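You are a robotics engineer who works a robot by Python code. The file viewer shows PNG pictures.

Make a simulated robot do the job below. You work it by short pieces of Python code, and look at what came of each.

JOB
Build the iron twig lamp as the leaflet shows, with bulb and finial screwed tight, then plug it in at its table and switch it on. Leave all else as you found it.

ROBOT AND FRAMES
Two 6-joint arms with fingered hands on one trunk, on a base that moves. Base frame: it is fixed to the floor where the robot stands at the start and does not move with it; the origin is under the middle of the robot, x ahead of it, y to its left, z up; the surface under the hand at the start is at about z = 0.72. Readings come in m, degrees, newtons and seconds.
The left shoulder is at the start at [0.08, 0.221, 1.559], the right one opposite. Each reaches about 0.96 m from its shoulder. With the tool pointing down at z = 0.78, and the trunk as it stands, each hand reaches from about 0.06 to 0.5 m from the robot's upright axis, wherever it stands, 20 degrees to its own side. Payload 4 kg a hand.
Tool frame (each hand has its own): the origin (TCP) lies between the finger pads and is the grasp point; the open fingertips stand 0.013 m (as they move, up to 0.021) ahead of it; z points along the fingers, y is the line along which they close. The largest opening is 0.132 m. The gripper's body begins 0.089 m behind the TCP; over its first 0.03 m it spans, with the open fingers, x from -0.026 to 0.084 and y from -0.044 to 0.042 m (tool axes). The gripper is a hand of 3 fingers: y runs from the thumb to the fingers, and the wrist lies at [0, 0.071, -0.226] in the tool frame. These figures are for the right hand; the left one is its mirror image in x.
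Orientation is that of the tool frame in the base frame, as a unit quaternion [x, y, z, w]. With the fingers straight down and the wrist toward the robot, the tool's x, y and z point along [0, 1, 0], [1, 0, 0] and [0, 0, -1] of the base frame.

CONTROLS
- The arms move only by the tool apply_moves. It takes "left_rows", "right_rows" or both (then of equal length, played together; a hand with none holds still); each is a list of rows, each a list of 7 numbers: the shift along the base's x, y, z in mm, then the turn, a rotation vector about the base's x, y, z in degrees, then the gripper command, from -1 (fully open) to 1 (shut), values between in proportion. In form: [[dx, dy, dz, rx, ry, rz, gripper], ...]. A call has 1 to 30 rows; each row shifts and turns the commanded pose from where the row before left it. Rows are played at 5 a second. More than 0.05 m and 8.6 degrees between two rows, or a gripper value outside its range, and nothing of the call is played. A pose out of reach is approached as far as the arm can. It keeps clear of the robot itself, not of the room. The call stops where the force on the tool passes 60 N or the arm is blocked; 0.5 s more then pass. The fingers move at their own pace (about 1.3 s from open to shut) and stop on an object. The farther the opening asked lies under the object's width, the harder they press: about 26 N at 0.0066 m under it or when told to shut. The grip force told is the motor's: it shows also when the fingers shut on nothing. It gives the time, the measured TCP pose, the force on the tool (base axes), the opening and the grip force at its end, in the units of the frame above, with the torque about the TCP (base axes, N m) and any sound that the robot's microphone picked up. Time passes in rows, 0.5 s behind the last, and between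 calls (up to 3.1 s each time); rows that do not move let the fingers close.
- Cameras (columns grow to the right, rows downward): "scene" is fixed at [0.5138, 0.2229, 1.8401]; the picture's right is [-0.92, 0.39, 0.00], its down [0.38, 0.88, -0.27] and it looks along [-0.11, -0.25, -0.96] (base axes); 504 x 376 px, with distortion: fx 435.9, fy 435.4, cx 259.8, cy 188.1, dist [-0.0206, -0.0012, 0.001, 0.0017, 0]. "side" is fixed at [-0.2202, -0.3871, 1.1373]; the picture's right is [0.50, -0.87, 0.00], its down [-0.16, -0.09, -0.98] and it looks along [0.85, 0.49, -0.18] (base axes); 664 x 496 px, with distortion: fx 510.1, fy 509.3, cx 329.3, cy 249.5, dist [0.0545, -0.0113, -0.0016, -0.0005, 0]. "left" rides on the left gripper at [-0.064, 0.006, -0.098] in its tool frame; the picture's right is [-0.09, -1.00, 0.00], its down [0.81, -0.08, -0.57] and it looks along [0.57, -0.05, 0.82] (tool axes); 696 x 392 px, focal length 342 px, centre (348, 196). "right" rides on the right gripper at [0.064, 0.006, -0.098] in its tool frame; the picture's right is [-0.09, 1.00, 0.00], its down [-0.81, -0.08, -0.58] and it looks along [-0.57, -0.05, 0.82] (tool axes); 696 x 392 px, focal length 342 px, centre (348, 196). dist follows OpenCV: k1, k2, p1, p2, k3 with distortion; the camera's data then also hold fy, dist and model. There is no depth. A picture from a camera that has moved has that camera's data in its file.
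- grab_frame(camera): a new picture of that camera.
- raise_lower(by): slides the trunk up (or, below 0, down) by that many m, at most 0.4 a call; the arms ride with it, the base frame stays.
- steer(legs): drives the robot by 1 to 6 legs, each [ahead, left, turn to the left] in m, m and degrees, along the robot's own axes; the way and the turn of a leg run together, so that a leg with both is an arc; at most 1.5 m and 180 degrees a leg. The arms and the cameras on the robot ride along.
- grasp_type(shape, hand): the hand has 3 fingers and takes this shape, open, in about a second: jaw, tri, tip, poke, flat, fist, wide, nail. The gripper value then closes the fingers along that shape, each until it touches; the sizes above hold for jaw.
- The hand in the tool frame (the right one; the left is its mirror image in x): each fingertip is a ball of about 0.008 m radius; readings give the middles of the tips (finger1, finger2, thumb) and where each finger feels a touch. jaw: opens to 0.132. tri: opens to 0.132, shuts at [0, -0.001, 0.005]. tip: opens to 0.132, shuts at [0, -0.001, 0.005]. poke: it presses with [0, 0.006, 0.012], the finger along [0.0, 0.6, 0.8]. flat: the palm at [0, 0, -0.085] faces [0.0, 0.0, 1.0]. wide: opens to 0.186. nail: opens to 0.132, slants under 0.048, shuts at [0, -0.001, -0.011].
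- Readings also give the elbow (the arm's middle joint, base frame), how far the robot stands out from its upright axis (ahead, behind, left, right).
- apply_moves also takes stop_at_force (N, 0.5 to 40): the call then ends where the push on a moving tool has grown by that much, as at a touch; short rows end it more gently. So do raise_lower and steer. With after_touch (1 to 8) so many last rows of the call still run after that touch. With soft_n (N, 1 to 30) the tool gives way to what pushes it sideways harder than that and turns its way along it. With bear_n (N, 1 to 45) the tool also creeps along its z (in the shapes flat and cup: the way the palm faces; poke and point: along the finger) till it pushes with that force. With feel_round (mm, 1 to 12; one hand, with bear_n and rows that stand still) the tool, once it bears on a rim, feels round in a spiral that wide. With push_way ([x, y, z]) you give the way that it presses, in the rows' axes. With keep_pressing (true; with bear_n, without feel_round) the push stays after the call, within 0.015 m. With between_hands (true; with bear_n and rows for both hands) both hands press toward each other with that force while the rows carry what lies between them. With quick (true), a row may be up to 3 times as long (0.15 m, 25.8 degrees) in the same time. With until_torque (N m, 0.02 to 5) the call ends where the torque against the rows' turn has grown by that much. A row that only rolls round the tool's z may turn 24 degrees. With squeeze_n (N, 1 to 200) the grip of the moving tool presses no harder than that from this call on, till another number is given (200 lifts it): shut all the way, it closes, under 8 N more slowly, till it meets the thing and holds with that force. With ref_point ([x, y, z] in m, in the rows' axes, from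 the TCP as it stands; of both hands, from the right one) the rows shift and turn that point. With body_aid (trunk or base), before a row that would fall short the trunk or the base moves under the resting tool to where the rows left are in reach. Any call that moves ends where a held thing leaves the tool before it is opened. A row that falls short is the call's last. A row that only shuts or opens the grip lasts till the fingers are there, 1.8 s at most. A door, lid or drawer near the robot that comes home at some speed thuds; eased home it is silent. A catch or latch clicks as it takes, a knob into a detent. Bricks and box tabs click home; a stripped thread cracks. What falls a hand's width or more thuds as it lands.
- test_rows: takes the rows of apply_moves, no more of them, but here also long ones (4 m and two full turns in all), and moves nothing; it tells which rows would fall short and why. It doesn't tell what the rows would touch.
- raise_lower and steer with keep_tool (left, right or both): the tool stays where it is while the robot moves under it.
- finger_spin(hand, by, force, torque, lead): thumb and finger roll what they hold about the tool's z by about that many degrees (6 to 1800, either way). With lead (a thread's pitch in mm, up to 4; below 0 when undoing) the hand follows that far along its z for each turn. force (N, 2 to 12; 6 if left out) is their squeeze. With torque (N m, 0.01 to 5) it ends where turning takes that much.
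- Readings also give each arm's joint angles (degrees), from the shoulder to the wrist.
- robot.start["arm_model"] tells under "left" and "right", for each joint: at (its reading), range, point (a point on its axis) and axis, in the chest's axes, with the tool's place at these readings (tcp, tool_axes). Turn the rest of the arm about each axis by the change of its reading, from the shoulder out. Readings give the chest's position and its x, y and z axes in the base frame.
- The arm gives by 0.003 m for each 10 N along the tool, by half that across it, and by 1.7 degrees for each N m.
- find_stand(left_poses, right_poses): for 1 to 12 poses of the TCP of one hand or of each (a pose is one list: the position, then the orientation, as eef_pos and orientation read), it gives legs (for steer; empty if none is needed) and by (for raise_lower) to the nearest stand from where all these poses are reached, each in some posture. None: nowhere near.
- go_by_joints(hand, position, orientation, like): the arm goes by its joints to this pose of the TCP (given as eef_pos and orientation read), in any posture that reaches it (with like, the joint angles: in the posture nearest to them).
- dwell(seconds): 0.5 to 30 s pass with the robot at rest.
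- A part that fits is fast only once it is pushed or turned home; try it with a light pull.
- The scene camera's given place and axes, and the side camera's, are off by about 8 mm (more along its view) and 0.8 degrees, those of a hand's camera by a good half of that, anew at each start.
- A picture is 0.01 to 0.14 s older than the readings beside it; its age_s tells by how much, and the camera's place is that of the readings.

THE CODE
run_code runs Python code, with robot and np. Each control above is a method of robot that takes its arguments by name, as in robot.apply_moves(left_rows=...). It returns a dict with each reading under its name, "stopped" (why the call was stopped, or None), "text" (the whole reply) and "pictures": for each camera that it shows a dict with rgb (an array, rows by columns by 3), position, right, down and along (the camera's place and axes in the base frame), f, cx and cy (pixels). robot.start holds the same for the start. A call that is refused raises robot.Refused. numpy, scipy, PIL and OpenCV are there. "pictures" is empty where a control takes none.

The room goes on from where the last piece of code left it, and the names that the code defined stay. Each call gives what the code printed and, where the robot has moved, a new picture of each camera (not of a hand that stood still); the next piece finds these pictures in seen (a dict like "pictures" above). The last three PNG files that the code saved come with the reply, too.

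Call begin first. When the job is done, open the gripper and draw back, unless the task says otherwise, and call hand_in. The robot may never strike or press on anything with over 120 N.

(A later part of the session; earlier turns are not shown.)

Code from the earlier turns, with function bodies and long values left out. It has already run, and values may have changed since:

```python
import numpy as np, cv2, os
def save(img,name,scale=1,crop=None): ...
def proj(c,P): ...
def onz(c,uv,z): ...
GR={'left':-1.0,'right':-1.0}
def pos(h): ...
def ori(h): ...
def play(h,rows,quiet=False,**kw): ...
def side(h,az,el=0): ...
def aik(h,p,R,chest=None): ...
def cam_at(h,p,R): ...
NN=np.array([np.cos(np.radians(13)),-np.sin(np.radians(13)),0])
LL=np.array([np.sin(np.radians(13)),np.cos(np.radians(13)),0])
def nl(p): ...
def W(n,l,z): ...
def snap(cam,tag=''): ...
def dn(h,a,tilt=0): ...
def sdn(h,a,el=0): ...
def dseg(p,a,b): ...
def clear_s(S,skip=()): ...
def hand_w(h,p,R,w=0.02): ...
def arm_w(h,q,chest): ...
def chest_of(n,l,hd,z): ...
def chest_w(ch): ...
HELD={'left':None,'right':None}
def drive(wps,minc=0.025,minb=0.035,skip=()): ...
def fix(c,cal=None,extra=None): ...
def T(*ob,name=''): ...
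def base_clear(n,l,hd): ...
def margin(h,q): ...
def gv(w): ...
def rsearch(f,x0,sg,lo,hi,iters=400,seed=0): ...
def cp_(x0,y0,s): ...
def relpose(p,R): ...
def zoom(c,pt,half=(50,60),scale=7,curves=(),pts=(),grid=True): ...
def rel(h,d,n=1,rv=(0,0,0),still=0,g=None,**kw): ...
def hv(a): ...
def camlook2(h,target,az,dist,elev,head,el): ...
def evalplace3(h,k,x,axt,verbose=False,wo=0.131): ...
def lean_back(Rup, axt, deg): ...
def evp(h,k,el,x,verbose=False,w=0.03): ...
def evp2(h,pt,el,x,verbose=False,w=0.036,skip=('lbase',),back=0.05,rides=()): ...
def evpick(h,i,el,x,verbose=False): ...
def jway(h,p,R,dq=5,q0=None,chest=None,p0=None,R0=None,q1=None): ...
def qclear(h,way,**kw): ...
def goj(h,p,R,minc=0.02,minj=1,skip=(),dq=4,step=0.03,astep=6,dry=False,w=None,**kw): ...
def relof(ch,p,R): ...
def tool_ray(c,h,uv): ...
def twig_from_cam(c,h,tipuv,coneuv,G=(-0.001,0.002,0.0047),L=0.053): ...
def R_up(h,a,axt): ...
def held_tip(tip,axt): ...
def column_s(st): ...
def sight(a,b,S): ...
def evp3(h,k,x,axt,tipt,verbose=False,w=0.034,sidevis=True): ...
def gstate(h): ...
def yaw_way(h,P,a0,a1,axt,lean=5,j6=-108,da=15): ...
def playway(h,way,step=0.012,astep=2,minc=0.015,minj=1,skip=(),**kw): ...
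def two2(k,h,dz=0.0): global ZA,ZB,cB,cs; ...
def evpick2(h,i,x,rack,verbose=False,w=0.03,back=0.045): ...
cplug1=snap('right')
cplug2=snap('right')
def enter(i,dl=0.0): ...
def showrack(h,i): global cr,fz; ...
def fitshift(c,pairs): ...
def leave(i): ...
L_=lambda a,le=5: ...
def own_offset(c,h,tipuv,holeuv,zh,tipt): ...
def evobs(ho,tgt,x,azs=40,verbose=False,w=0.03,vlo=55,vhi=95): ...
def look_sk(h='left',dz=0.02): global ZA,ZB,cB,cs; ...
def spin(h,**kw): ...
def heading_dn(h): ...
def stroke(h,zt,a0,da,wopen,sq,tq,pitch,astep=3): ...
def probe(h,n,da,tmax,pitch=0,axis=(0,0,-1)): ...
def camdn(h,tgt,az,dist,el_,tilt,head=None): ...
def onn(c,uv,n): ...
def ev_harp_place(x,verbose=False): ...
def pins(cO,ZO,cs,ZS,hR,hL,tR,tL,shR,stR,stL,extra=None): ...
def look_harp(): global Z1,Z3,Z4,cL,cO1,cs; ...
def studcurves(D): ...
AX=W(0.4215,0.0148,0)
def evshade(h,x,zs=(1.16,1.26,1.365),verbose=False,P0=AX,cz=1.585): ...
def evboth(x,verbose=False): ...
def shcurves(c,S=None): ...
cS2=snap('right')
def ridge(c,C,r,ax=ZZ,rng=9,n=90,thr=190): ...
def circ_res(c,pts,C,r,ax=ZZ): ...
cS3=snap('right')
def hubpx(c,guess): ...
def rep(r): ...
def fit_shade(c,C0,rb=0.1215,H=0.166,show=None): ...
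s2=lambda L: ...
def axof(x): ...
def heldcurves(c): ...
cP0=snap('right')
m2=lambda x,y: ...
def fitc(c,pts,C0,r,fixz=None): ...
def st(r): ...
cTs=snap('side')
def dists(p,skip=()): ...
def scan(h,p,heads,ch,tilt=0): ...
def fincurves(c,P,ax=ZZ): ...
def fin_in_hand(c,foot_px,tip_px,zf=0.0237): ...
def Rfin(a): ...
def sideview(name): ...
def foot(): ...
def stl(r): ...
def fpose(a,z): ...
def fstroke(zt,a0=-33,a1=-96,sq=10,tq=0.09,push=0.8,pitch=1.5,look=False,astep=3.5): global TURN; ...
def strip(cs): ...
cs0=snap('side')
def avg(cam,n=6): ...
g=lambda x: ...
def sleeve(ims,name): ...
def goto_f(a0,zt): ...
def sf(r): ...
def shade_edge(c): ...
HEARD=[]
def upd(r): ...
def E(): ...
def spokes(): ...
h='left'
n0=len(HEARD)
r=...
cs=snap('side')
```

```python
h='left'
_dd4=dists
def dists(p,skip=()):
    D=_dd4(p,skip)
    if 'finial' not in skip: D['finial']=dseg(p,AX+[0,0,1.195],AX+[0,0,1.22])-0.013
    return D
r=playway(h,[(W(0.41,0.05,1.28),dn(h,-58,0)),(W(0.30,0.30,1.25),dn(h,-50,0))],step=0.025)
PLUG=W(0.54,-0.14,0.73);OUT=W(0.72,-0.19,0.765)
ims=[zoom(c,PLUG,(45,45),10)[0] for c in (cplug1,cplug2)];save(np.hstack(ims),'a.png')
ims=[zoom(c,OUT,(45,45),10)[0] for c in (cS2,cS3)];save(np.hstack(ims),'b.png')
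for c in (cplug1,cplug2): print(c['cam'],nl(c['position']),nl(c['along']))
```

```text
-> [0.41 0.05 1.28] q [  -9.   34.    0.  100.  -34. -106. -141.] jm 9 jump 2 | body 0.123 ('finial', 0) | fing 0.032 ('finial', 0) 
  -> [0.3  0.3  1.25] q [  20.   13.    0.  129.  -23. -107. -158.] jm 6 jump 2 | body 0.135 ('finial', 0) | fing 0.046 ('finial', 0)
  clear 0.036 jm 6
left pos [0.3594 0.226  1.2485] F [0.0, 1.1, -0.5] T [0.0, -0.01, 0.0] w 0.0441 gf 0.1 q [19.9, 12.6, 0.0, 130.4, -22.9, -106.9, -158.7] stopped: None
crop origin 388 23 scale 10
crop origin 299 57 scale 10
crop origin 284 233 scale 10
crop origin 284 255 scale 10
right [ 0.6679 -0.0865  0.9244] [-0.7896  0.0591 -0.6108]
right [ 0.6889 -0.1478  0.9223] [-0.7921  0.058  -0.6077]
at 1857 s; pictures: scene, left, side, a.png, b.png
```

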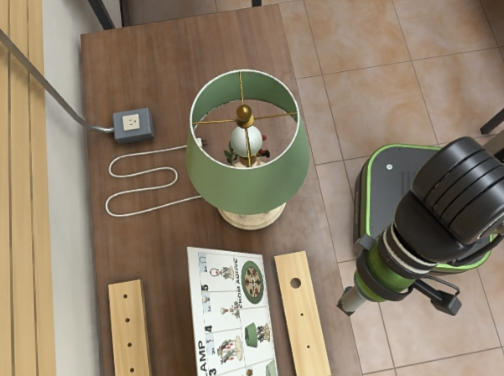

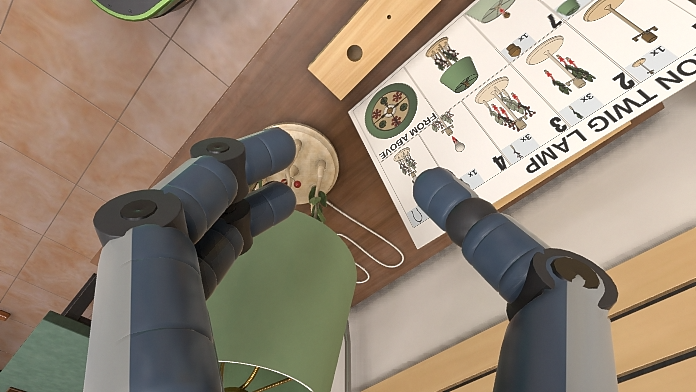

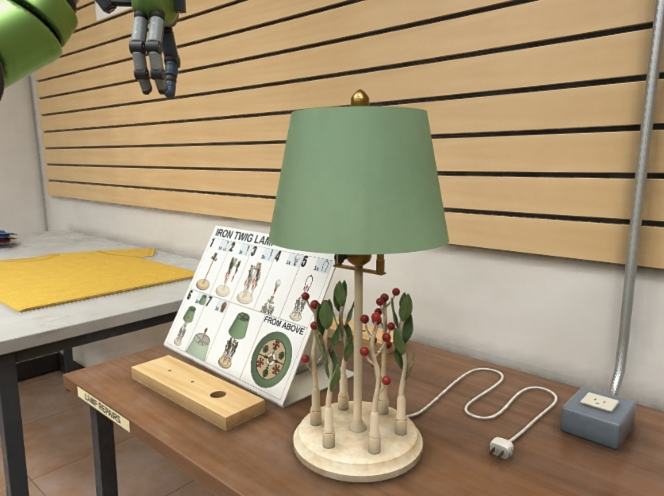

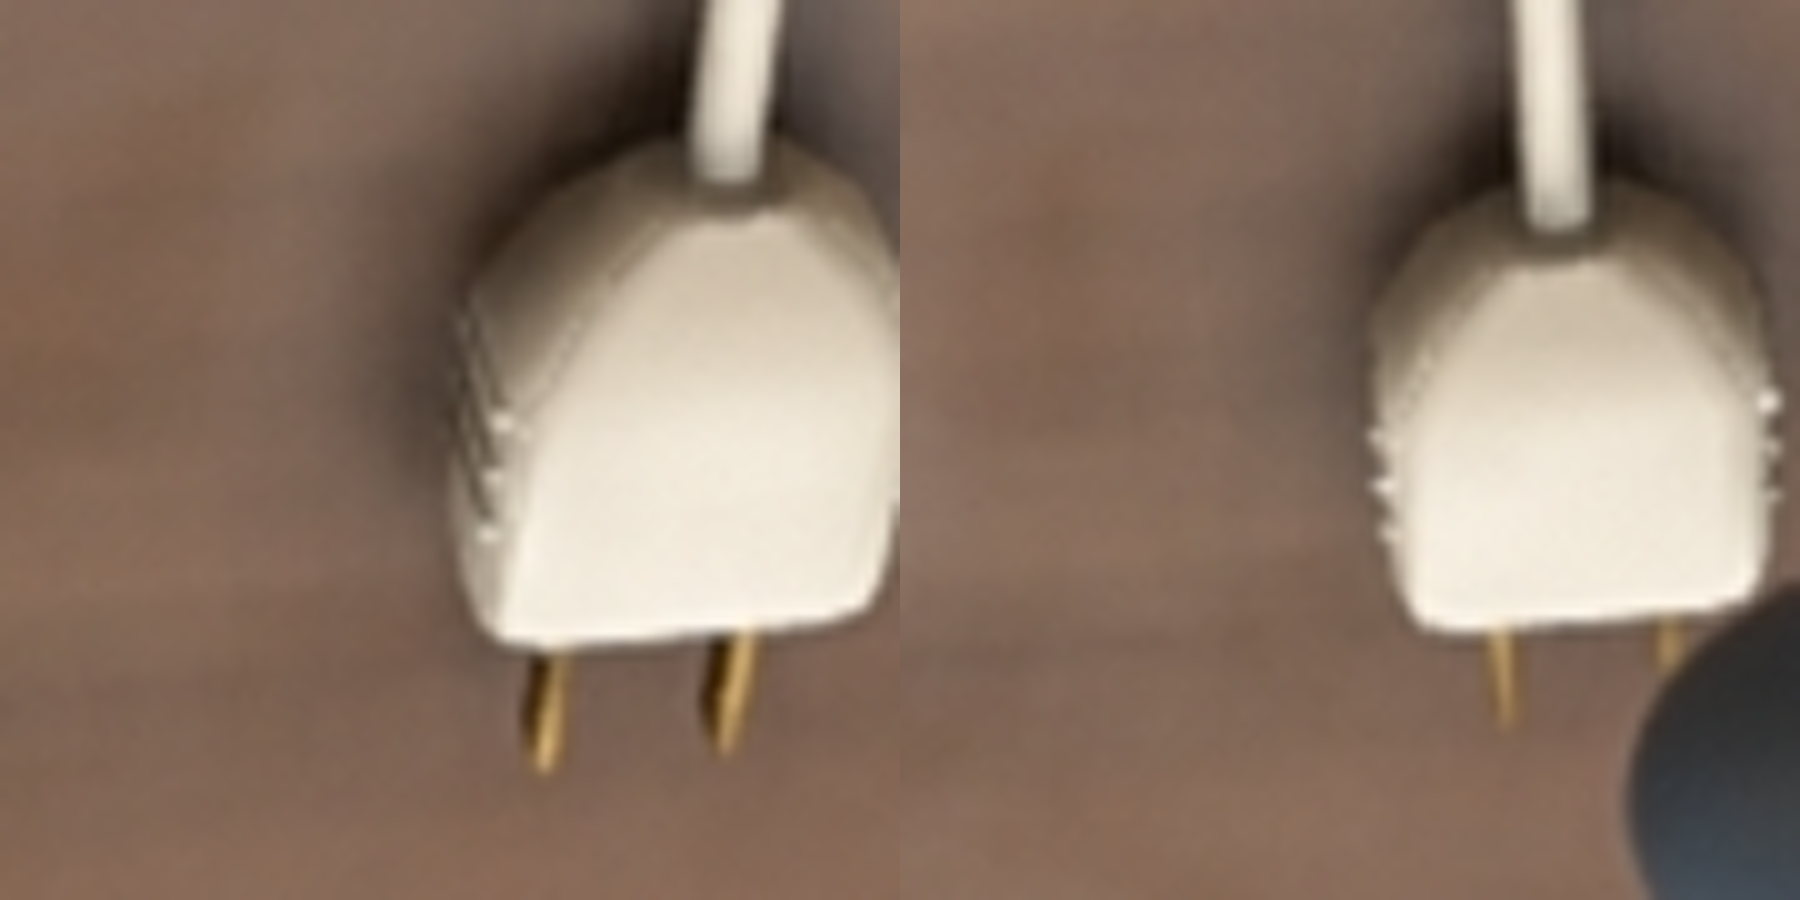

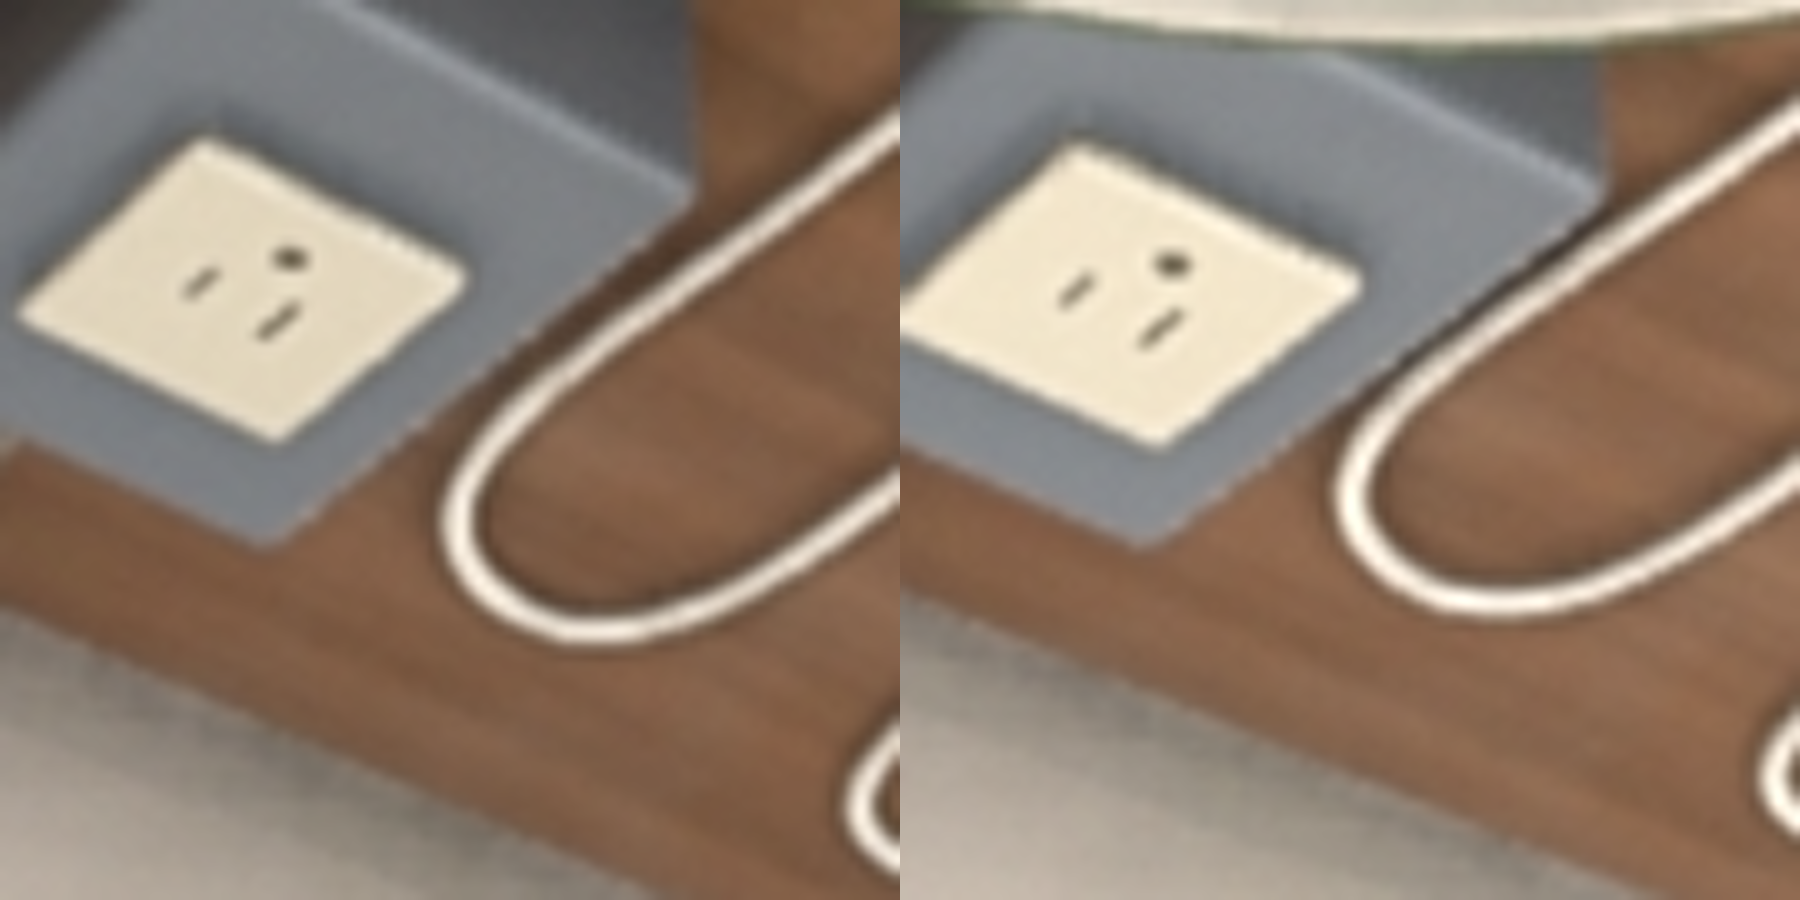

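```python
pl=T((cplug1,cp_(388,23,10)(690,632)),(cplug2,cp_(299,57,10)(1590-900,622)),name='plug top front edge')
oc=T((cS2,cp_(284,233,10)(240,303)),(cS3,cp_(284,255,10)(1120-900,310)),(cP0 if False else cS3,cp_(284,255,10)(1120-900,310)),name='slots (weak)')
PK=W(0.55,-0.14,0.735);INS=W(0.715,-0.19,0.79)
def plugposes(e0=105,a=0,a1=0):
    P_=[(PK,sdn('right',a,e0)),(PK+[0,0,0.10],sdn('right',a,e0))]
    for t in (0.2,0.4,0.6,0.8,1.0): P_.append((PK+(INS-PK)*t*[1,1,0]+[0,0,0.11],sdn('right',a+(a1-a)*t,e0-90*t)))
    P_.append((INS,sdn('right',a1,e0-90)));return P_
def evplug(x,poses,verbose=False,h='right'):
    n,l,hd,cz=x
    if base_clear(n,l,hd)<0.045: return -1+base_clear(n,l,hd)
    ch=chest_of(n,l,hd,cz);cc=clear_s(chest_w(ch),('other',))[0];mg=99;qp=None
    for p,R in poses:
        s=[q for q in aik(h,p,R,ch) if q[5]<0]
        if not s: return -0.9
        q=s[0];mg=min(mg,margin(h,q),q[3]-15,abs(q[5])-8)
        if qp is not None and np.abs(q-qp).max()>120: mg=min(mg,-20)
        qp=q
        Sh=hand_w(h,p,R,0.03);nf=len(Sh)-12
        cb=clear_s(np.vstack([Sh[nf:],arm_w(h,q,ch)]),('other',));cc=min(cc,cb[0])
        if verbose: print(np.round(nl(p),3),np.round(q),'%.3f'%cb[0],cb[1:])
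    return min(cc,0.06,mg*0.002)+0.0002*min(mg,40)
PP=plugposes()
res=[rsearch(lambda x:evplug(x,PP),[-0.05,l0,hd0,1.35],[0.04,0.06,8,0.04],[-0.3,-0.45,-35,1.15],[0.1,0.4,35,1.58],iters=220,seed=s) for s,(l0,hd0) in enumerate(((0.1,0),(-0.1,0),(0.25,-10),(-0.25,10)))]
for f_,x in sorted(res,key=lambda t:-t[0])[:3]: print('%.3f'%f_,np.round(x,2));evplug(x,PP,True)
```

```text
plug top front edge nl [ 0.5292 -0.1552  0.7364] err mm [0.3 0.3]
slots (weak) nl [ 0.7061 -0.237   0.7707] err mm [0.2 0.1 0.1]
0.042 [ 0.06 -0.11  6.03  1.45]
[ 0.55  -0.14   0.735] [ -8.  20.   0.  48.  44. -76.  95.] 0.038 ('outlet', 3)
[ 0.55  -0.14   0.835] [ -8.  14.   0.  75.  42. -91. 109.] 0.083 ('lshade', 6)
[ 0.583 -0.15   0.845] [ -8.   7.   0.  86.  38. -81. 101.] 0.075 ('lshade', 6)
[ 0.616 -0.16   0.845] [ -8.   1.   0.  90.  37. -67.  89.] 0.077 ('lshade', 6)
[ 0.649 -0.17   0.845] [ -7.  -2.   0.  89.  43. -49.  71.] 0.090 ('lshade', 7)
[ 0.682 -0.18   0.845] [ -6.  -3.   0.  80.  64. -33.  38.] 0.111 ('lshade', 11)
[ 0.715 -0.19   0.845] [ -5.   2.   0.  63. 110. -32. -19.] 0.096 ('outlet', 0)
[ 0.715 -0.19   0.79 ] [ -5.  10.   0.  40. 127. -39. -41.] 0.054 ('outlet', 0)
0.042 [-0.03 -0.13 14.62  1.42]
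[ 0.55  -0.14   0.735] [  1.  30.   0.  37.  44. -76.  94.] 0.038 ('outlet', 3)
[ 0.55  -0.14   0.835] [  1.  23.   0.  67.  42. -92. 109.] 0.083 ('lshade', 6)
[ 0.583 -0.15   0.845] [  2.  16.   0.  80.  38. -84. 102.] 0.075 ('lshade', 6)
[ 0.616 -0.16   0.845] [  2.  10.   0.  85.  37. -70.  90.] 0.077 ('lshade', 6)
[ 0.649 -0.17   0.845] [  2.   5.   0.  85.  41. -53.  73.] 0.090 ('lshade', 7)
[ 0.682 -0.18   0.845] [  3.   4.   0.  77.  59. -36.  44.] 0.111 ('lshade', 11)
[ 0.715 -0.19   0.845] [  5.   9.   0.  60. 102. -31. -12.] 0.096 ('outlet', 0)
[ 0.715 -0.19   0.79 ] [  5.  17.   0.  38. 122. -37. -36.] 0.054 ('outlet', 0)
0.042 [ 0.01 -0.12 -1.18  1.39]
[ 0.55  -0.14   0.735] [-16.  31.   0.  41.  43. -79.  99.] 0.038 ('outlet', 3)
[ 0.55  -0.14   0.835] [-16.  26.   0.  67.  42. -94. 113.] 0.083 ('lshade', 6)
[ 0.583 -0.15   0.845] [-16.  19.   0.  80.  38. -86. 105.] 0.075 ('lshade', 6)
[ 0.616 -0.16   0.845] [-16.  13.   0.  86.  36. -73.  94.] 0.077 ('lshade', 6)
[ 0.649 -0.17   0.845] [-15.   8.   0.  87.  38. -56.  79.] 0.090 ('lshade', 7)
[ 0.682 -0.18   0.845] [-14.   7.   0.  80.  52. -38.  53.] 0.111 ('lshade', 11)
[ 0.715 -0.19   0.845] [-13.  10.   0.  65.  93. -29.  -0.] 0.096 ('outlet', 0)
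[ 0.715 -0.19   0.79 ] [-13.  15.   0.  47. 114. -32. -24.] 0.054 ('outlet', 0)
at 1857 s; pictures: none, as the robot has not moved
```

```python
cc=snap('scene');cs=snap('side')
imA,mA=zoom(cc,W(0.71,-0.22,0.765),(30,30),14);imB,mB=zoom(cs,W(0.71,-0.22,0.765),(50,30),14)
save(imA,'a.png');save(imB,'b.png')
h='right'
r=upd(robot.grasp_type(shape='tip',hand=h));GR[h]=-1
r=rel(h,(0,0,0),1,g=gv(0.05),quiet=True)
tp,tR=relpose((0.50,-0.30,-0.36),side(h,-5,55));print(nl(tp))
goj(h,tp,tR,dry=True)
```

```text
crop origin 100 96 scale 14
crop origin 539 368 scale 14
[ 0.1586 -0.3869  1.2221]
  -> [ 0.389 -0.308  1.297] q [   1.   33.    0.  100.   -6.  -97. -105.] jm 18 jump 2 | body 0.306 ('lshade', 0) | fing 0.219 ('lshade', 0) 
  -> [ 0.378 -0.343  1.319] q [   8.   23.    0.  110.   12. -100.  -46.] jm 15 jump 2 | body 0.285 ('lshade', 3) | fing 0.273 ('lshade', 0) 
  -> [ 0.159 -0.387  1.222] q [  25.    0.    0.  131.   52. -106.   84.] jm 9 jump 2 | body 0.318 ('other', 12) | fing 0.329 ('lshade', 43)
  clear 0.223 jm 9
at 1859 s; pictures: scene, right, side, a.png, b.png
```

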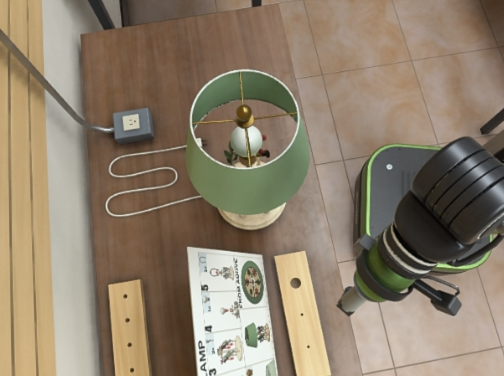

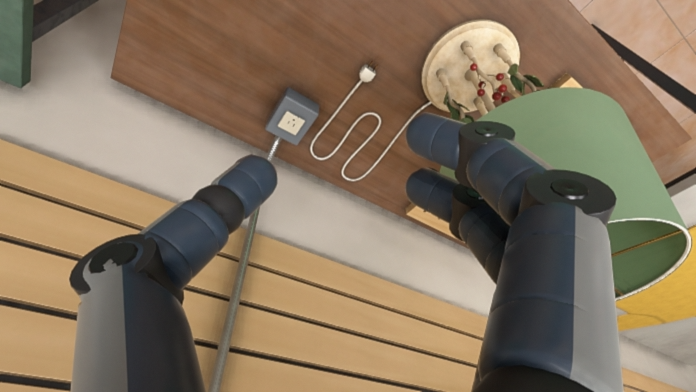

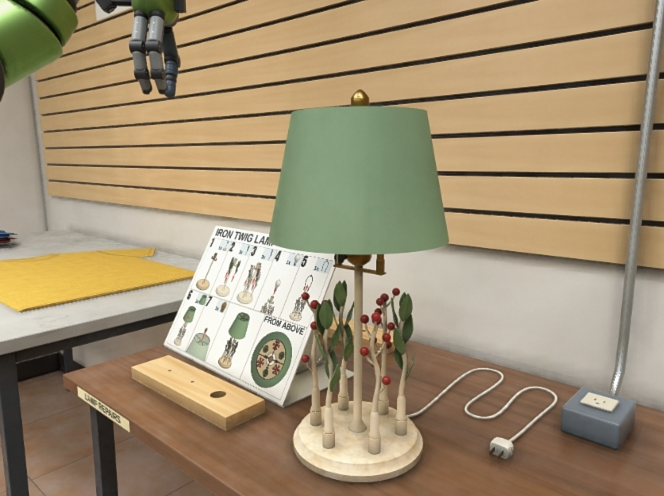

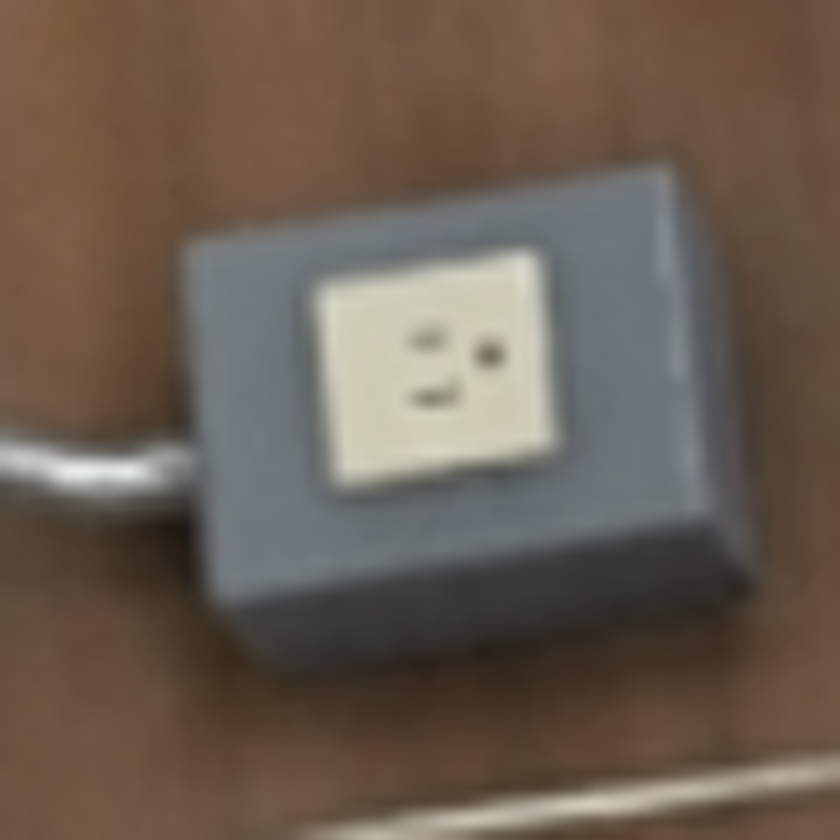

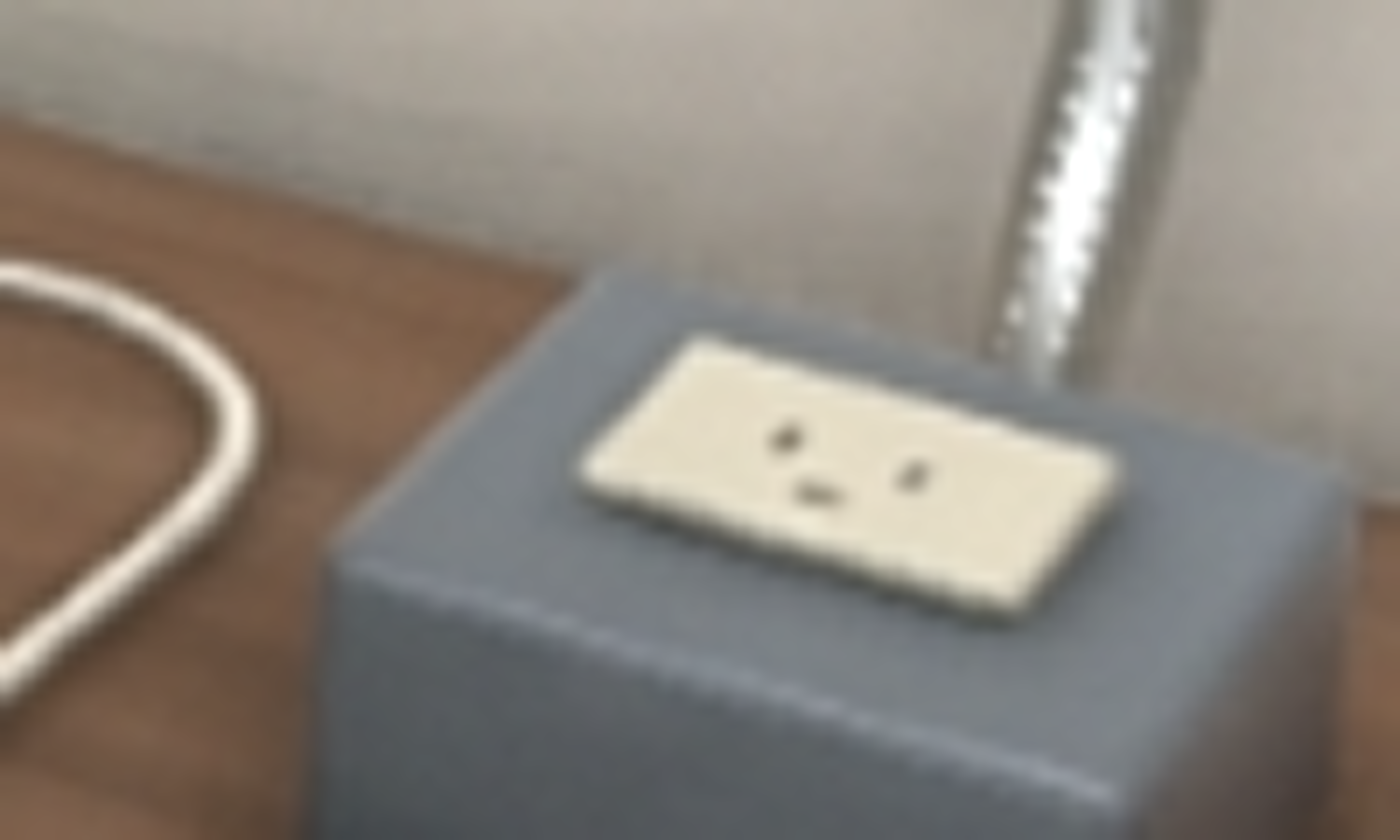

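```python
mS2=cp_(284,233,10);mS3=lambda x,y: cp_(284,255,10)(x-900,y)
SL=T((cc,mA(433,397)),(cs,mB(787,437)),(cS2,mS2(279,322)),(cS3,mS3(1161,329)),name='long slot')
SR=T((cc,mA(428,340)),(cs,mB(913,475)),(cS2,mS2(201,285)),(cS3,mS3(1078,290)),name='short slot')
SE=T((cc,mA(488,354)),(cs,mB(818,494)),(cS2,mS2(290,259)),(cS3,mS3(1171,263)),name='earth')
for a_,b_ in (((187,240),(1350,475)),((672,168),(1125,805)),((705,515),(330,555)),((215,598),(612,268))): T((cc,mA(*a_)),(cs,mB(*b_)),name='box corner')
_dd5=dists
def dists(p,skip=()):
    D=_dd5(p,tuple(skip)+('outlet','conduit'));n=p@NN;l=p@LL;z=p[:,2]
    if 'outlet' not in skip:
        q=np.c_[np.maximum(0.657-n,n-0.757),np.maximum(-0.277-l,l+0.195),z-0.769];D['outlet']=np.linalg.norm(np.maximum(q,0),axis=1)+np.minimum(q.max(1),0)
    D['conduit']=np.minimum(dseg(p,W(.82,-.235,.78),W(.82,-.235,2.0)),dseg(p,W(.76,-.235,.745),W(.82,-.235,.78)))-0.018
    return D
h='right'
tp,tR=relpose((0.50,-0.30,-0.40),side(h,-12,45))
r=goj(h,tp,tR)
PK=W(0.545,-0.155,0.735);INS=W(0.705,-0.236,0.795);PP=plugposes()
res=[rsearch(lambda x:evplug(x,PP),[0.0,l0,hd0,1.4],[0.04,0.06,8,0.04],[-0.3,-0.3,-12,1.15],[0.03,0.4,8,1.58],iters=200,seed=s) for s,(l0,hd0) in enumerate(((-0.1,0),(-0.2,0)))]
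for f_,x in sorted(res,key=lambda t:-t[0])[:2]: print('%.3f'%f_,np.round(x,2));evplug(x,PP,True)
```

```text
long slot nl [ 0.7101 -0.2273  0.7666] err mm [1.8 0.9 0.6 1. ]
short slot nl [ 0.7101 -0.2398  0.7666] err mm [2.  0.8 0.6 1. ]
earth nl [ 0.6985 -0.234   0.7668] err mm [1.4 0.8 0.5 1.1]
box corner nl [ 0.7551 -0.2714  0.7618] err mm [0.7 0.7]
box corner nl [ 0.66   -0.2713  0.7604] err mm [1.3 1.3]
box corner nl [ 0.6607 -0.1952  0.7605] err mm [0.6 0.6]
box corner nl [ 0.7561 -0.1952  0.761 ] err mm [1.2 1.2]
  -> [ 0.388 -0.308  1.278] q [   1.   29.    0.  101.   -5.  -93. -101.] jm 22 jump 2 | body 0.297 ('lshade', 0) | fing 0.211 ('lshade', 0) 
  -> [ 0.365 -0.347  1.284] q [  9.  15.   0. 111.  13. -91. -42.] jm 24 jump 2 | body 0.270 ('lshade', 3) | fing 0.265 ('lshade', 0) 
  -> [ 0.158 -0.387  1.182] q [ 24. -12.   0. 131.  48. -86.  72.] jm 15 jump 2 | body 0.318 ('other', 12) | fing 0.306 ('green', 17)
  clear 0.215 jm 15
right pos [ 0.0669 -0.413   1.1812] F [-0.1, 0.0, -0.7] T [-0.02, 0.02, 0.02] w 0.0507 gf 0.1 q [24.5, -12.1, 0.0, 131.2, 48.2, -85.5, 71.8] stopped: None
0.046 [ 0.03 -0.14  8.    1.45]
[ 0.545 -0.155  0.735] [ -7.  24.   0.  41.  45. -73.  94.] 0.041 ('outlet', 3)
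[ 0.545 -0.155  0.835] [ -7.  17.   0.  70.  42. -89. 109.] 0.089 ('lshade', 5)
[ 0.577 -0.171  0.845] [ -7.  10.   0.  83.  38. -81. 101.] 0.084 ('lshade', 5)
[ 0.609 -0.187  0.845] [ -6.   3.   0.  88.  38. -67.  88.] 0.094 ('lshade', 6)
[ 0.641 -0.204  0.845] [ -4.  -1.   0.  87.  43. -50.  70.] 0.112 ('lshade', 6)
[ 0.673 -0.22   0.845] [ -2.  -2.   0.  79.  65. -35.  36.] 0.128 ('outlet', 1)
[ 0.705 -0.236  0.845] [  1.   4.   0.  61. 107. -35. -18.] 0.091 ('outlet', 0)
[ 0.705 -0.236  0.795] [  1.  11.   0.  40. 123. -40. -38.] 0.052 ('outlet', 0)
0.045 [-0.01 -0.17  1.59  1.38]
[ 0.545 -0.155  0.735] [-15.  34.   0.  40.  43. -78. 101.] 0.041 ('outlet', 3)
[ 0.545 -0.155  0.835] [-15.  29.   0.  65.  42. -93. 115.] 0.089 ('lshade', 5)
[ 0.577 -0.171  0.845] [-15.  21.   0.  80.  37. -86. 108.] 0.084 ('lshade', 5)
[ 0.609 -0.187  0.845] [-14.  15.   0.  87.  35. -74.  96.] 0.094 ('lshade', 6)
[ 0.641 -0.204  0.845] [-13.   9.   0.  88.  37. -57.  81.] 0.112 ('lshade', 6)
[ 0.673 -0.22   0.845] [-11.   7.   0.  83.  50. -39.  56.] 0.128 ('outlet', 1)
[ 0.705 -0.236  0.845] [ -9.   9.   0.  68.  88. -30.   5.] 0.091 ('outlet', 0)
[ 0.705 -0.236  0.795] [ -9.  13.   0.  54. 106. -31. -15.] 0.052 ('outlet', 0)
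at 1872 s; pictures: scene, right, side
```

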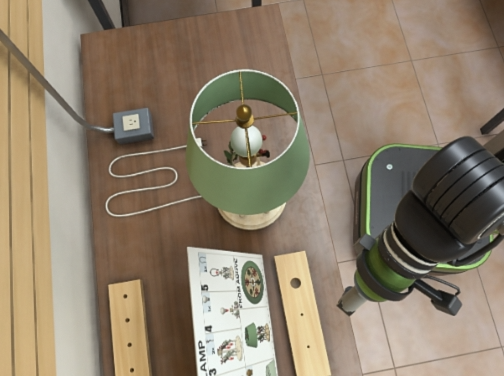

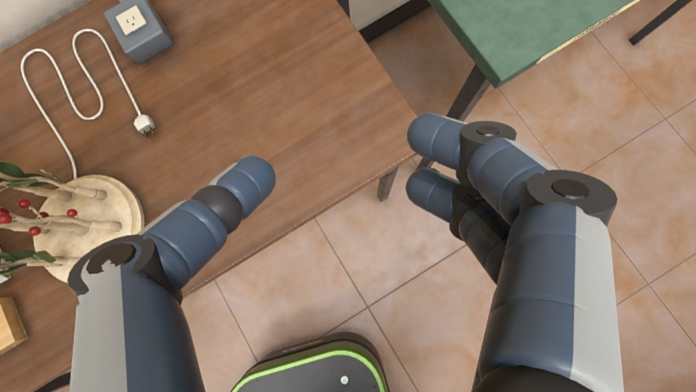

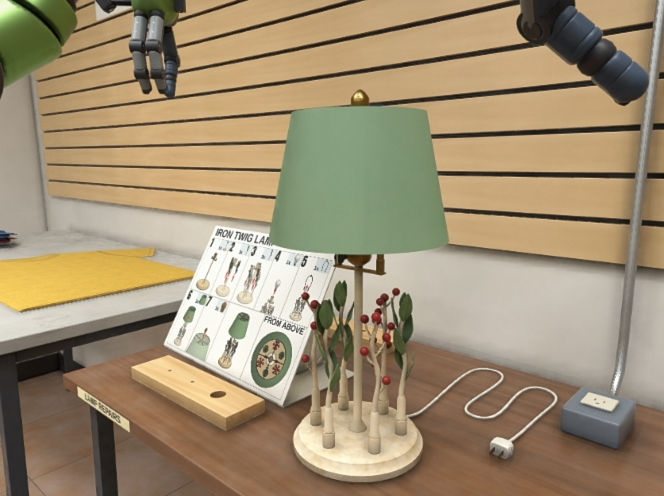

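```python
drive([(-0.25,0.036,5,0),(-0.25,-0.14,5,0),(0.02,-0.14,5,0),(0.02,-0.14,5,-0.16)])
print(nl(pos('left')),nl(pos('right')))
h='right'
PLUG=W(0.535,-0.155,0.729)
best_=None
for az,dist,elev,head,el in ((20,0.15,35,15,12),(25,0.16,35,20,10),(15,0.16,38,10,15),(30,0.15,40,25,18)):
    p_,R_=camlook2(h,PLUG,az,dist,elev,head,el);print(nl(p_),np.round(proj(cam_at(h,p_,R_),PLUG)))
    try: goj(h,p_,R_,dry=True)
    except Exception as e: print(e)
```

```text
drive [-0.25   0.036  5.     0.   ] base 0.165 [('0.219', 'lshade', 0), ('0.127', 'lshade', 38), ('0.486', 'rear', 3)]
  drive [-0.25 -0.14  5.    0.  ] base 0.179 [('0.264', 'lshade', 0), ('0.145', 'lshade', 38), ('0.486', 'rear', 3)]
  drive [ 0.02 -0.14  5.    0.  ] base 0.125 [('0.104', 'lshade', 75), ('0.241', 'lshade', 43), ('0.296', 'lshade', 3)]
  drive [ 0.02 -0.14  5.   -0.16] base 0.125 [('0.070', 'lshade', 75), ('0.211', 'green', 20), ('0.227', 'lshade', 3)]
base [ 0.025 -0.138  5.4  ] chest z 1.4242
[0.4441 0.3036 1.0907] [ 0.5555 -0.3889  1.0231]
[ 0.4977 -0.1699  0.7321] [336. 125.]
  -> [ 0.498 -0.17   0.732] q [-12. -10.   0.  54. 125. -49. -47.] jm 17 jump 2 | body 0.002 ('table', 2) | fing -0.009 ('table', 17)
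  clear -0.005 jm 16
[ 0.4944 -0.1755  0.7407] [337. 137.]
  -> [ 0.494 -0.176  0.741] q [ -5. -10.   0.  55. 115. -57. -43.] jm 17 jump 2 | body 0.006 ('table', 2) | fing -0.000 ('table', 17)
  clear 0.004 jm 16
[ 0.4891 -0.1682  0.7403] [337. 125.]
  -> [ 0.489 -0.168  0.74 ] q [-19. -14.   0.  63. 134. -37. -47.] jm 13 jump 2 | body 0.017 ('table', 2) | fing -0.001 ('table', 17)
  clear 0.003 jm 13
[ 0.4995 -0.176   0.7343] [337. 119.]
  -> [ 0.499 -0.176  0.734] q [  0. -10.   0.  61.  97. -59. -26.] jm 17 jump 2 | body 0.018 ('table', 0) | fing -0.007 ('table', 17)
  clear -0.003 jm 16
at 1881 s; pictures: scene, right, left, side
```

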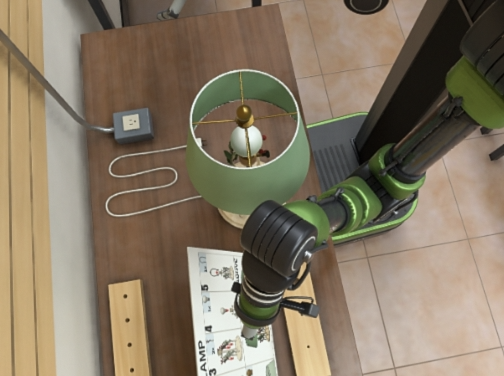

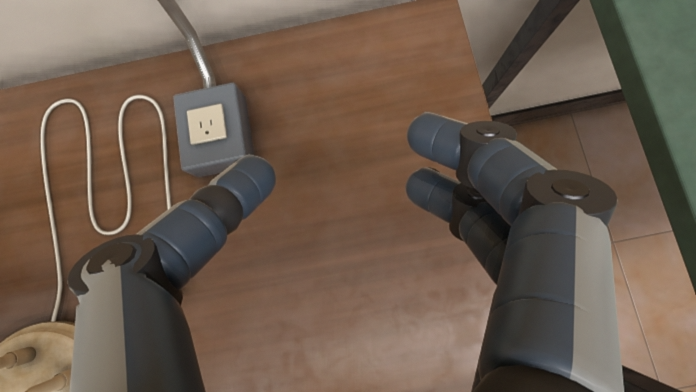

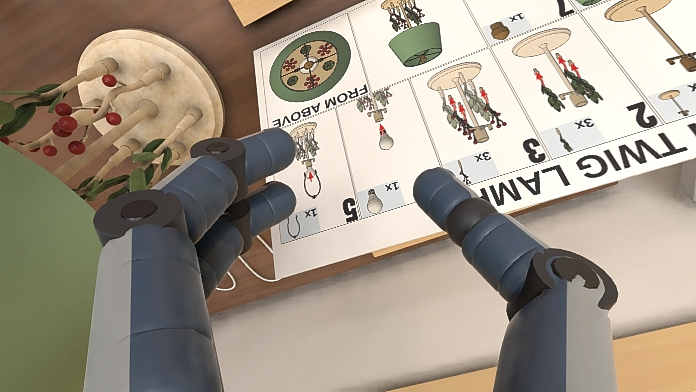

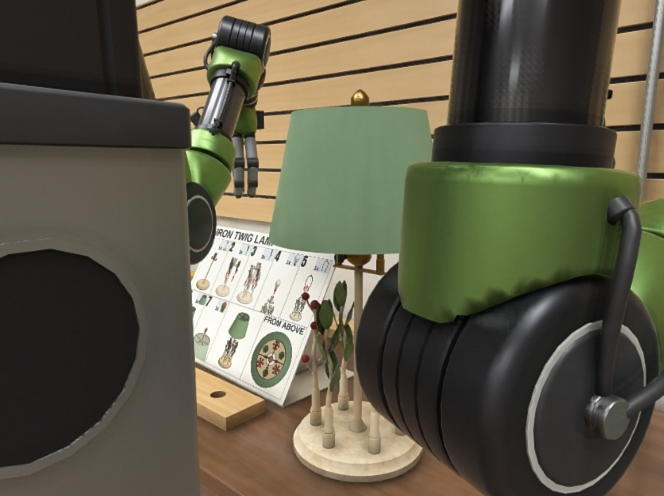

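```python
h='right'
r=goj(h,W(0.50,-0.20,0.85),sdn(h,10,28))
r=playway(h,[(W(0.505,-0.163,0.772),sdn(h,8,22))])
cQ1=snap('right')
for a in (75,65,55):
    p_=W(0.527,-0.155,0.772)-0.028*hv(a);R_=sdn(h,a,28)
    c_,m_,_=qclear(h,[(W(0.51,-0.18,0.79),sdn(h,a/2,28)),(p_,R_)])
    if c_>0.015 and m_>4: break
r=playway(h,[(W(0.51,-0.18,0.79),sdn(h,a/2,28)),(p_,R_)],astep=3)
cQ2=snap('right')
(i1,mQ1),(i2,mQ2)=[zoom(c,PLUG,(60,60),8) for c in (cQ1,cQ2)];save(np.hstack([i1,i2]),'a.png')
```

```text
-> [ 0.54  -0.22   0.904] q [ -0. -22.   0. 109.  66. -51.  36.] jm 5 jump 2 | body 0.092 ('lshade', 5) | fing 0.099 ('ltw5', 43) 
  -> [ 0.5  -0.2   0.85] q [ -8. -25.   0. 102.  72. -39.  24.] jm 2 jump 2 | body 0.093 ('ltw4', 5) | fing 0.069 ('ltw5', 43)
  clear 0.073 jm 2
right pos [ 0.4416 -0.3057  0.8489] F [-0.3, 0.7, -2.2] T [0.0, 0.0, 0.01] w 0.0507 gf 0.0 q [-8.2, -26.0, 0.0, 102.9, 72.5, -39.1, 24.0] stopped: None
-> [ 0.505 -0.163  0.772] q [-20. -17.   0.  78. 113. -26. -18.] jm 2 jump 8 | body 0.060 ('ltw4', 5) | fing 0.031 ('table', 17)
  clear 0.035 jm 2
right pos [ 0.4561 -0.2732  0.7725] F [-0.3, 0.4, -0.7] T [-0.02, -0.03, 0.02] w 0.0507 gf 0.1 q [-20.3, -18.3, 0.0, 79.4, 113.3, -25.7, -18.2] stopped: None
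-> [ 0.51 -0.18  0.79] q [  7. -11.   0.  81.  72. -76.   2.] jm 9 jump 9 | body 0.066 ('ltw4', 5) | fing 0.033 ('table', 17) 
  -> [ 0.52  -0.182  0.772] q [  11.   15.    0.   47.   54. -107.  -21.] jm 8 jump 4 | body 0.074 ('table', 0) | fing 0.031 ('table', 17)
-> [ 0.51 -0.18  0.79] q [  7. -11.   0.  81.  72. -76.   2.] jm 9 jump 9 | body 0.066 ('ltw4', 5) | fing 0.033 ('table', 17) 
  -> [ 0.52  -0.182  0.772] q [  11.   15.    0.   47.   54. -107.  -21.] jm 8 jump 4 | body 0.074 ('table', 0) | fing 0.031 ('table', 17)
  clear 0.035 jm 8
right pos [ 0.4643 -0.2924  0.7711] F [-0.9, 0.2, -0.6] T [0.01, -0.02, 0.0] w 0.0507 gf 0.0 q [11.5, 13.2, 0.0, 49.5, 54.1, -107.8, -21.4] stopped: None
crop origin 276 116 scale 8
crop origin 302 105 scale 8
at 1892 s; pictures: scene, right, side, a.png
```

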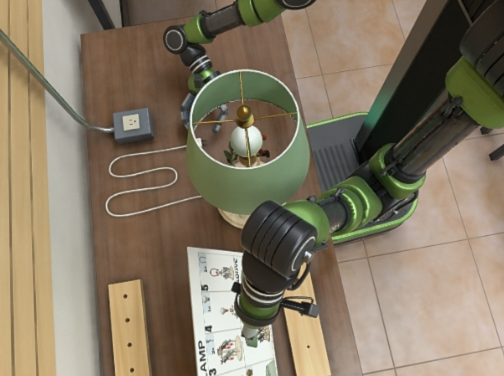

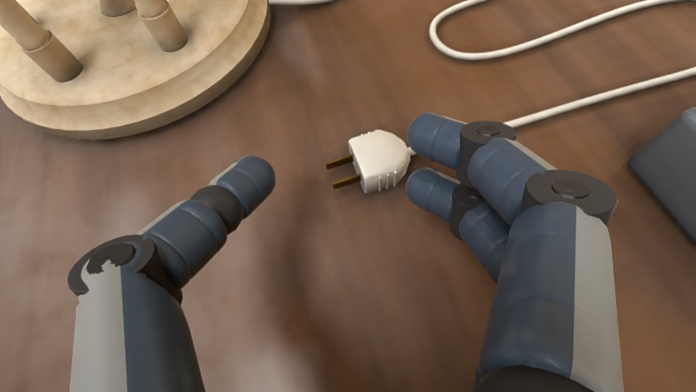

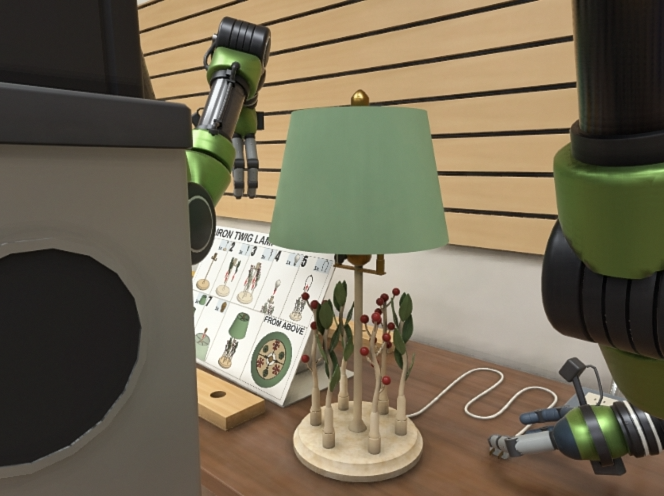

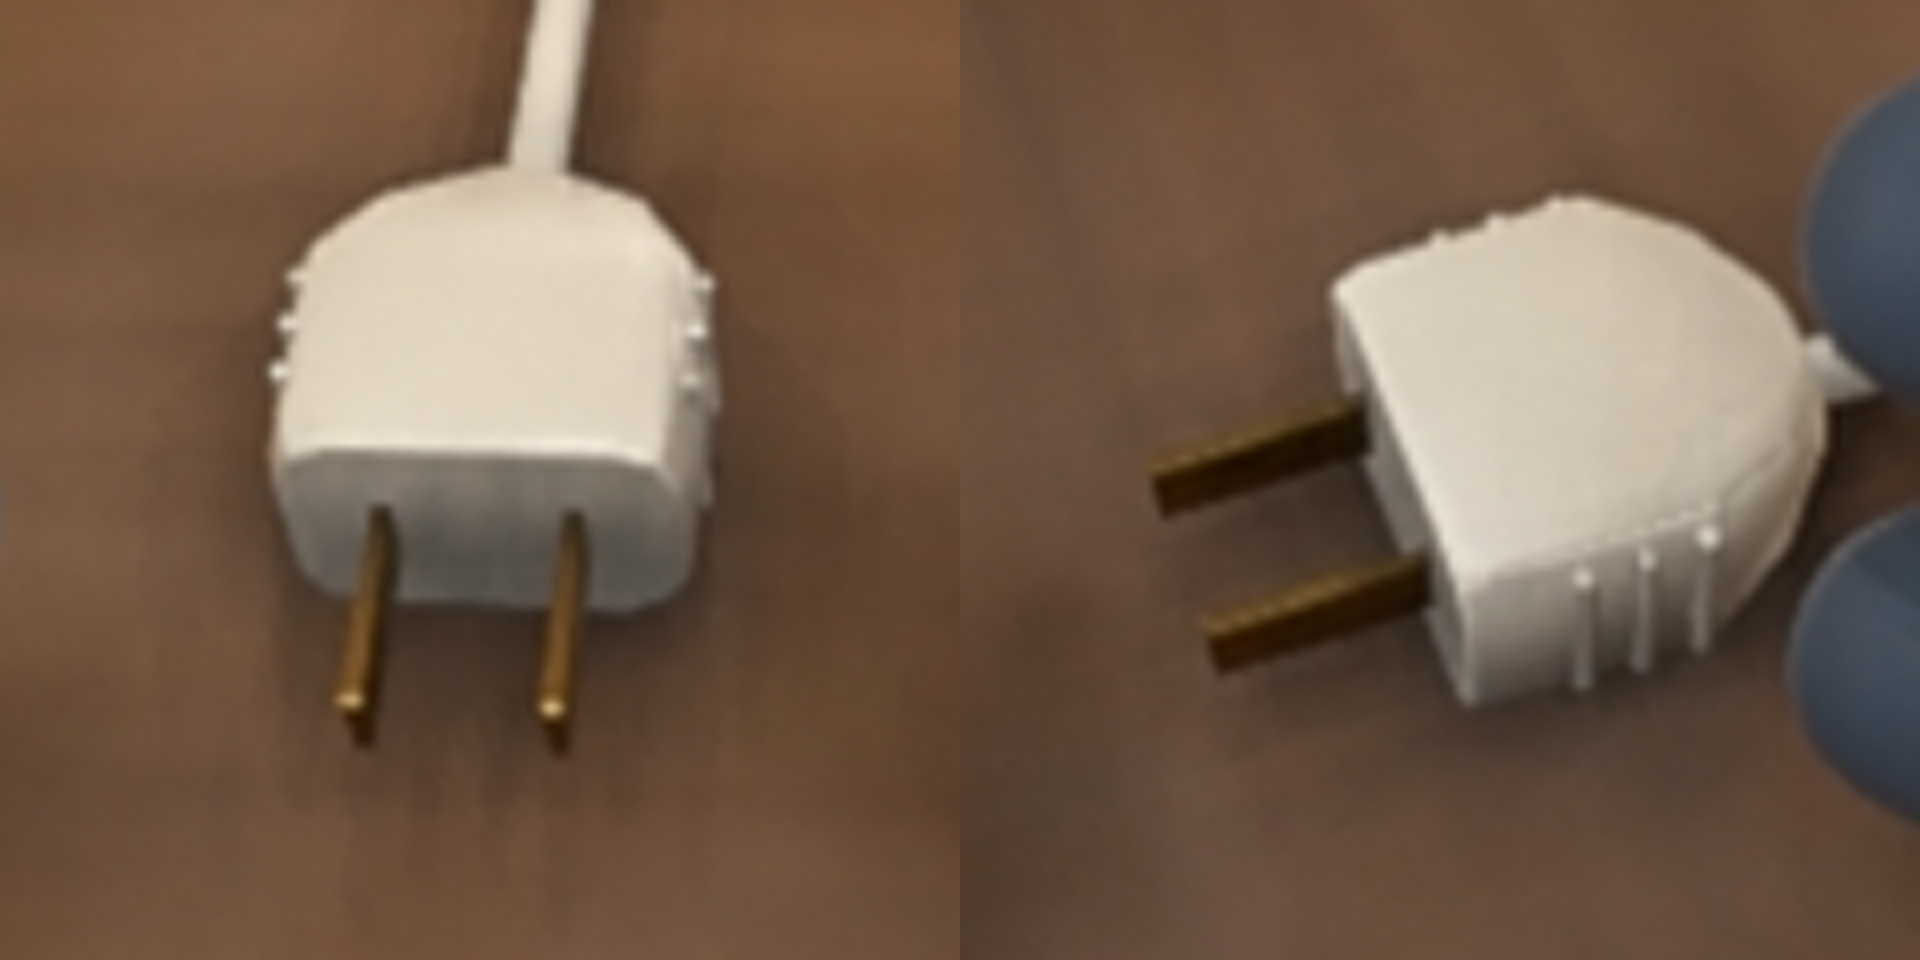

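```python
m2=lambda x,y: mQ2(x-960,y)
feat={'Ltip_top':((350,698),(1152,470)),'Ltip_bot':((362,742),(1165,517)),'Lroot':((380,510),(1362,400)),
'Rtip_top':((551,706),(1205,625)),'Rtip_bot':((561,750),(1218,672)),'Rroot':((572,515),(1424,553)),
'Rrib1':((690,380),(1584,577)),'Rrib2':((697,330),(1648,559)),'Rrib3':((704,283),(1709,537)),
'Lrib1':((278,372),(1439,238)),'Lrib2':((287,323),(1495,220)),'Lrib3':((296,277),(1555,202)),
'cornerR':((655,463),(1470,578)),'cornerL':((295,455),(1338,293))}
FP={k:T((cQ1,mQ1(*a_)),(cQ2,m2(*b_)),name=k) for k,(a_,b_) in feat.items()}
print('back',nl(onz(fix(cQ2),m2(1815,372),0.730)))
```

```text
Ltip_top nl [ 0.5172 -0.1485  0.7318] err mm [0.1 0.1]
Ltip_bot nl [ 0.5173 -0.1484  0.726 ] err mm [0.1 0.1]
Lroot nl [ 0.5313 -0.1484  0.7318] err mm [0.2 0.2]
Rtip_top nl [ 0.517  -0.1609  0.7321] err mm [0.2 0.2]
Rtip_bot nl [ 0.5171 -0.1611  0.7264] err mm [0.1 0.1]
Rroot nl [ 0.5313 -0.1608  0.732 ] err mm [0.3 0.3]
Rrib1 nl [ 0.5392 -0.1679  0.7359] err mm [0.2 0.2]
Rrib2 nl [ 0.5432 -0.1681  0.7359] err mm [0.2 0.2]
Rrib3 nl [ 0.547  -0.1682  0.7362] err mm [0.3 0.3]
Lrib1 nl [ 0.5391 -0.1412  0.736 ] err mm [0.3 0.3]
Lrib2 nl [ 0.5429 -0.1413  0.7362] err mm [0.2 0.2]
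Lrib3 nl [ 0.547  -0.1412  0.736 ] err mm [0.3 0.3]
cornerR nl [ 0.5325 -0.1661  0.7363] err mm [0.5 0.5]
cornerL nl [ 0.5316 -0.1438  0.7372] err mm [0.2 0.2]
back [ 0.5596 -0.1554  0.73  ]
at 1892 s; pictures: none, as the robot has not moved
```

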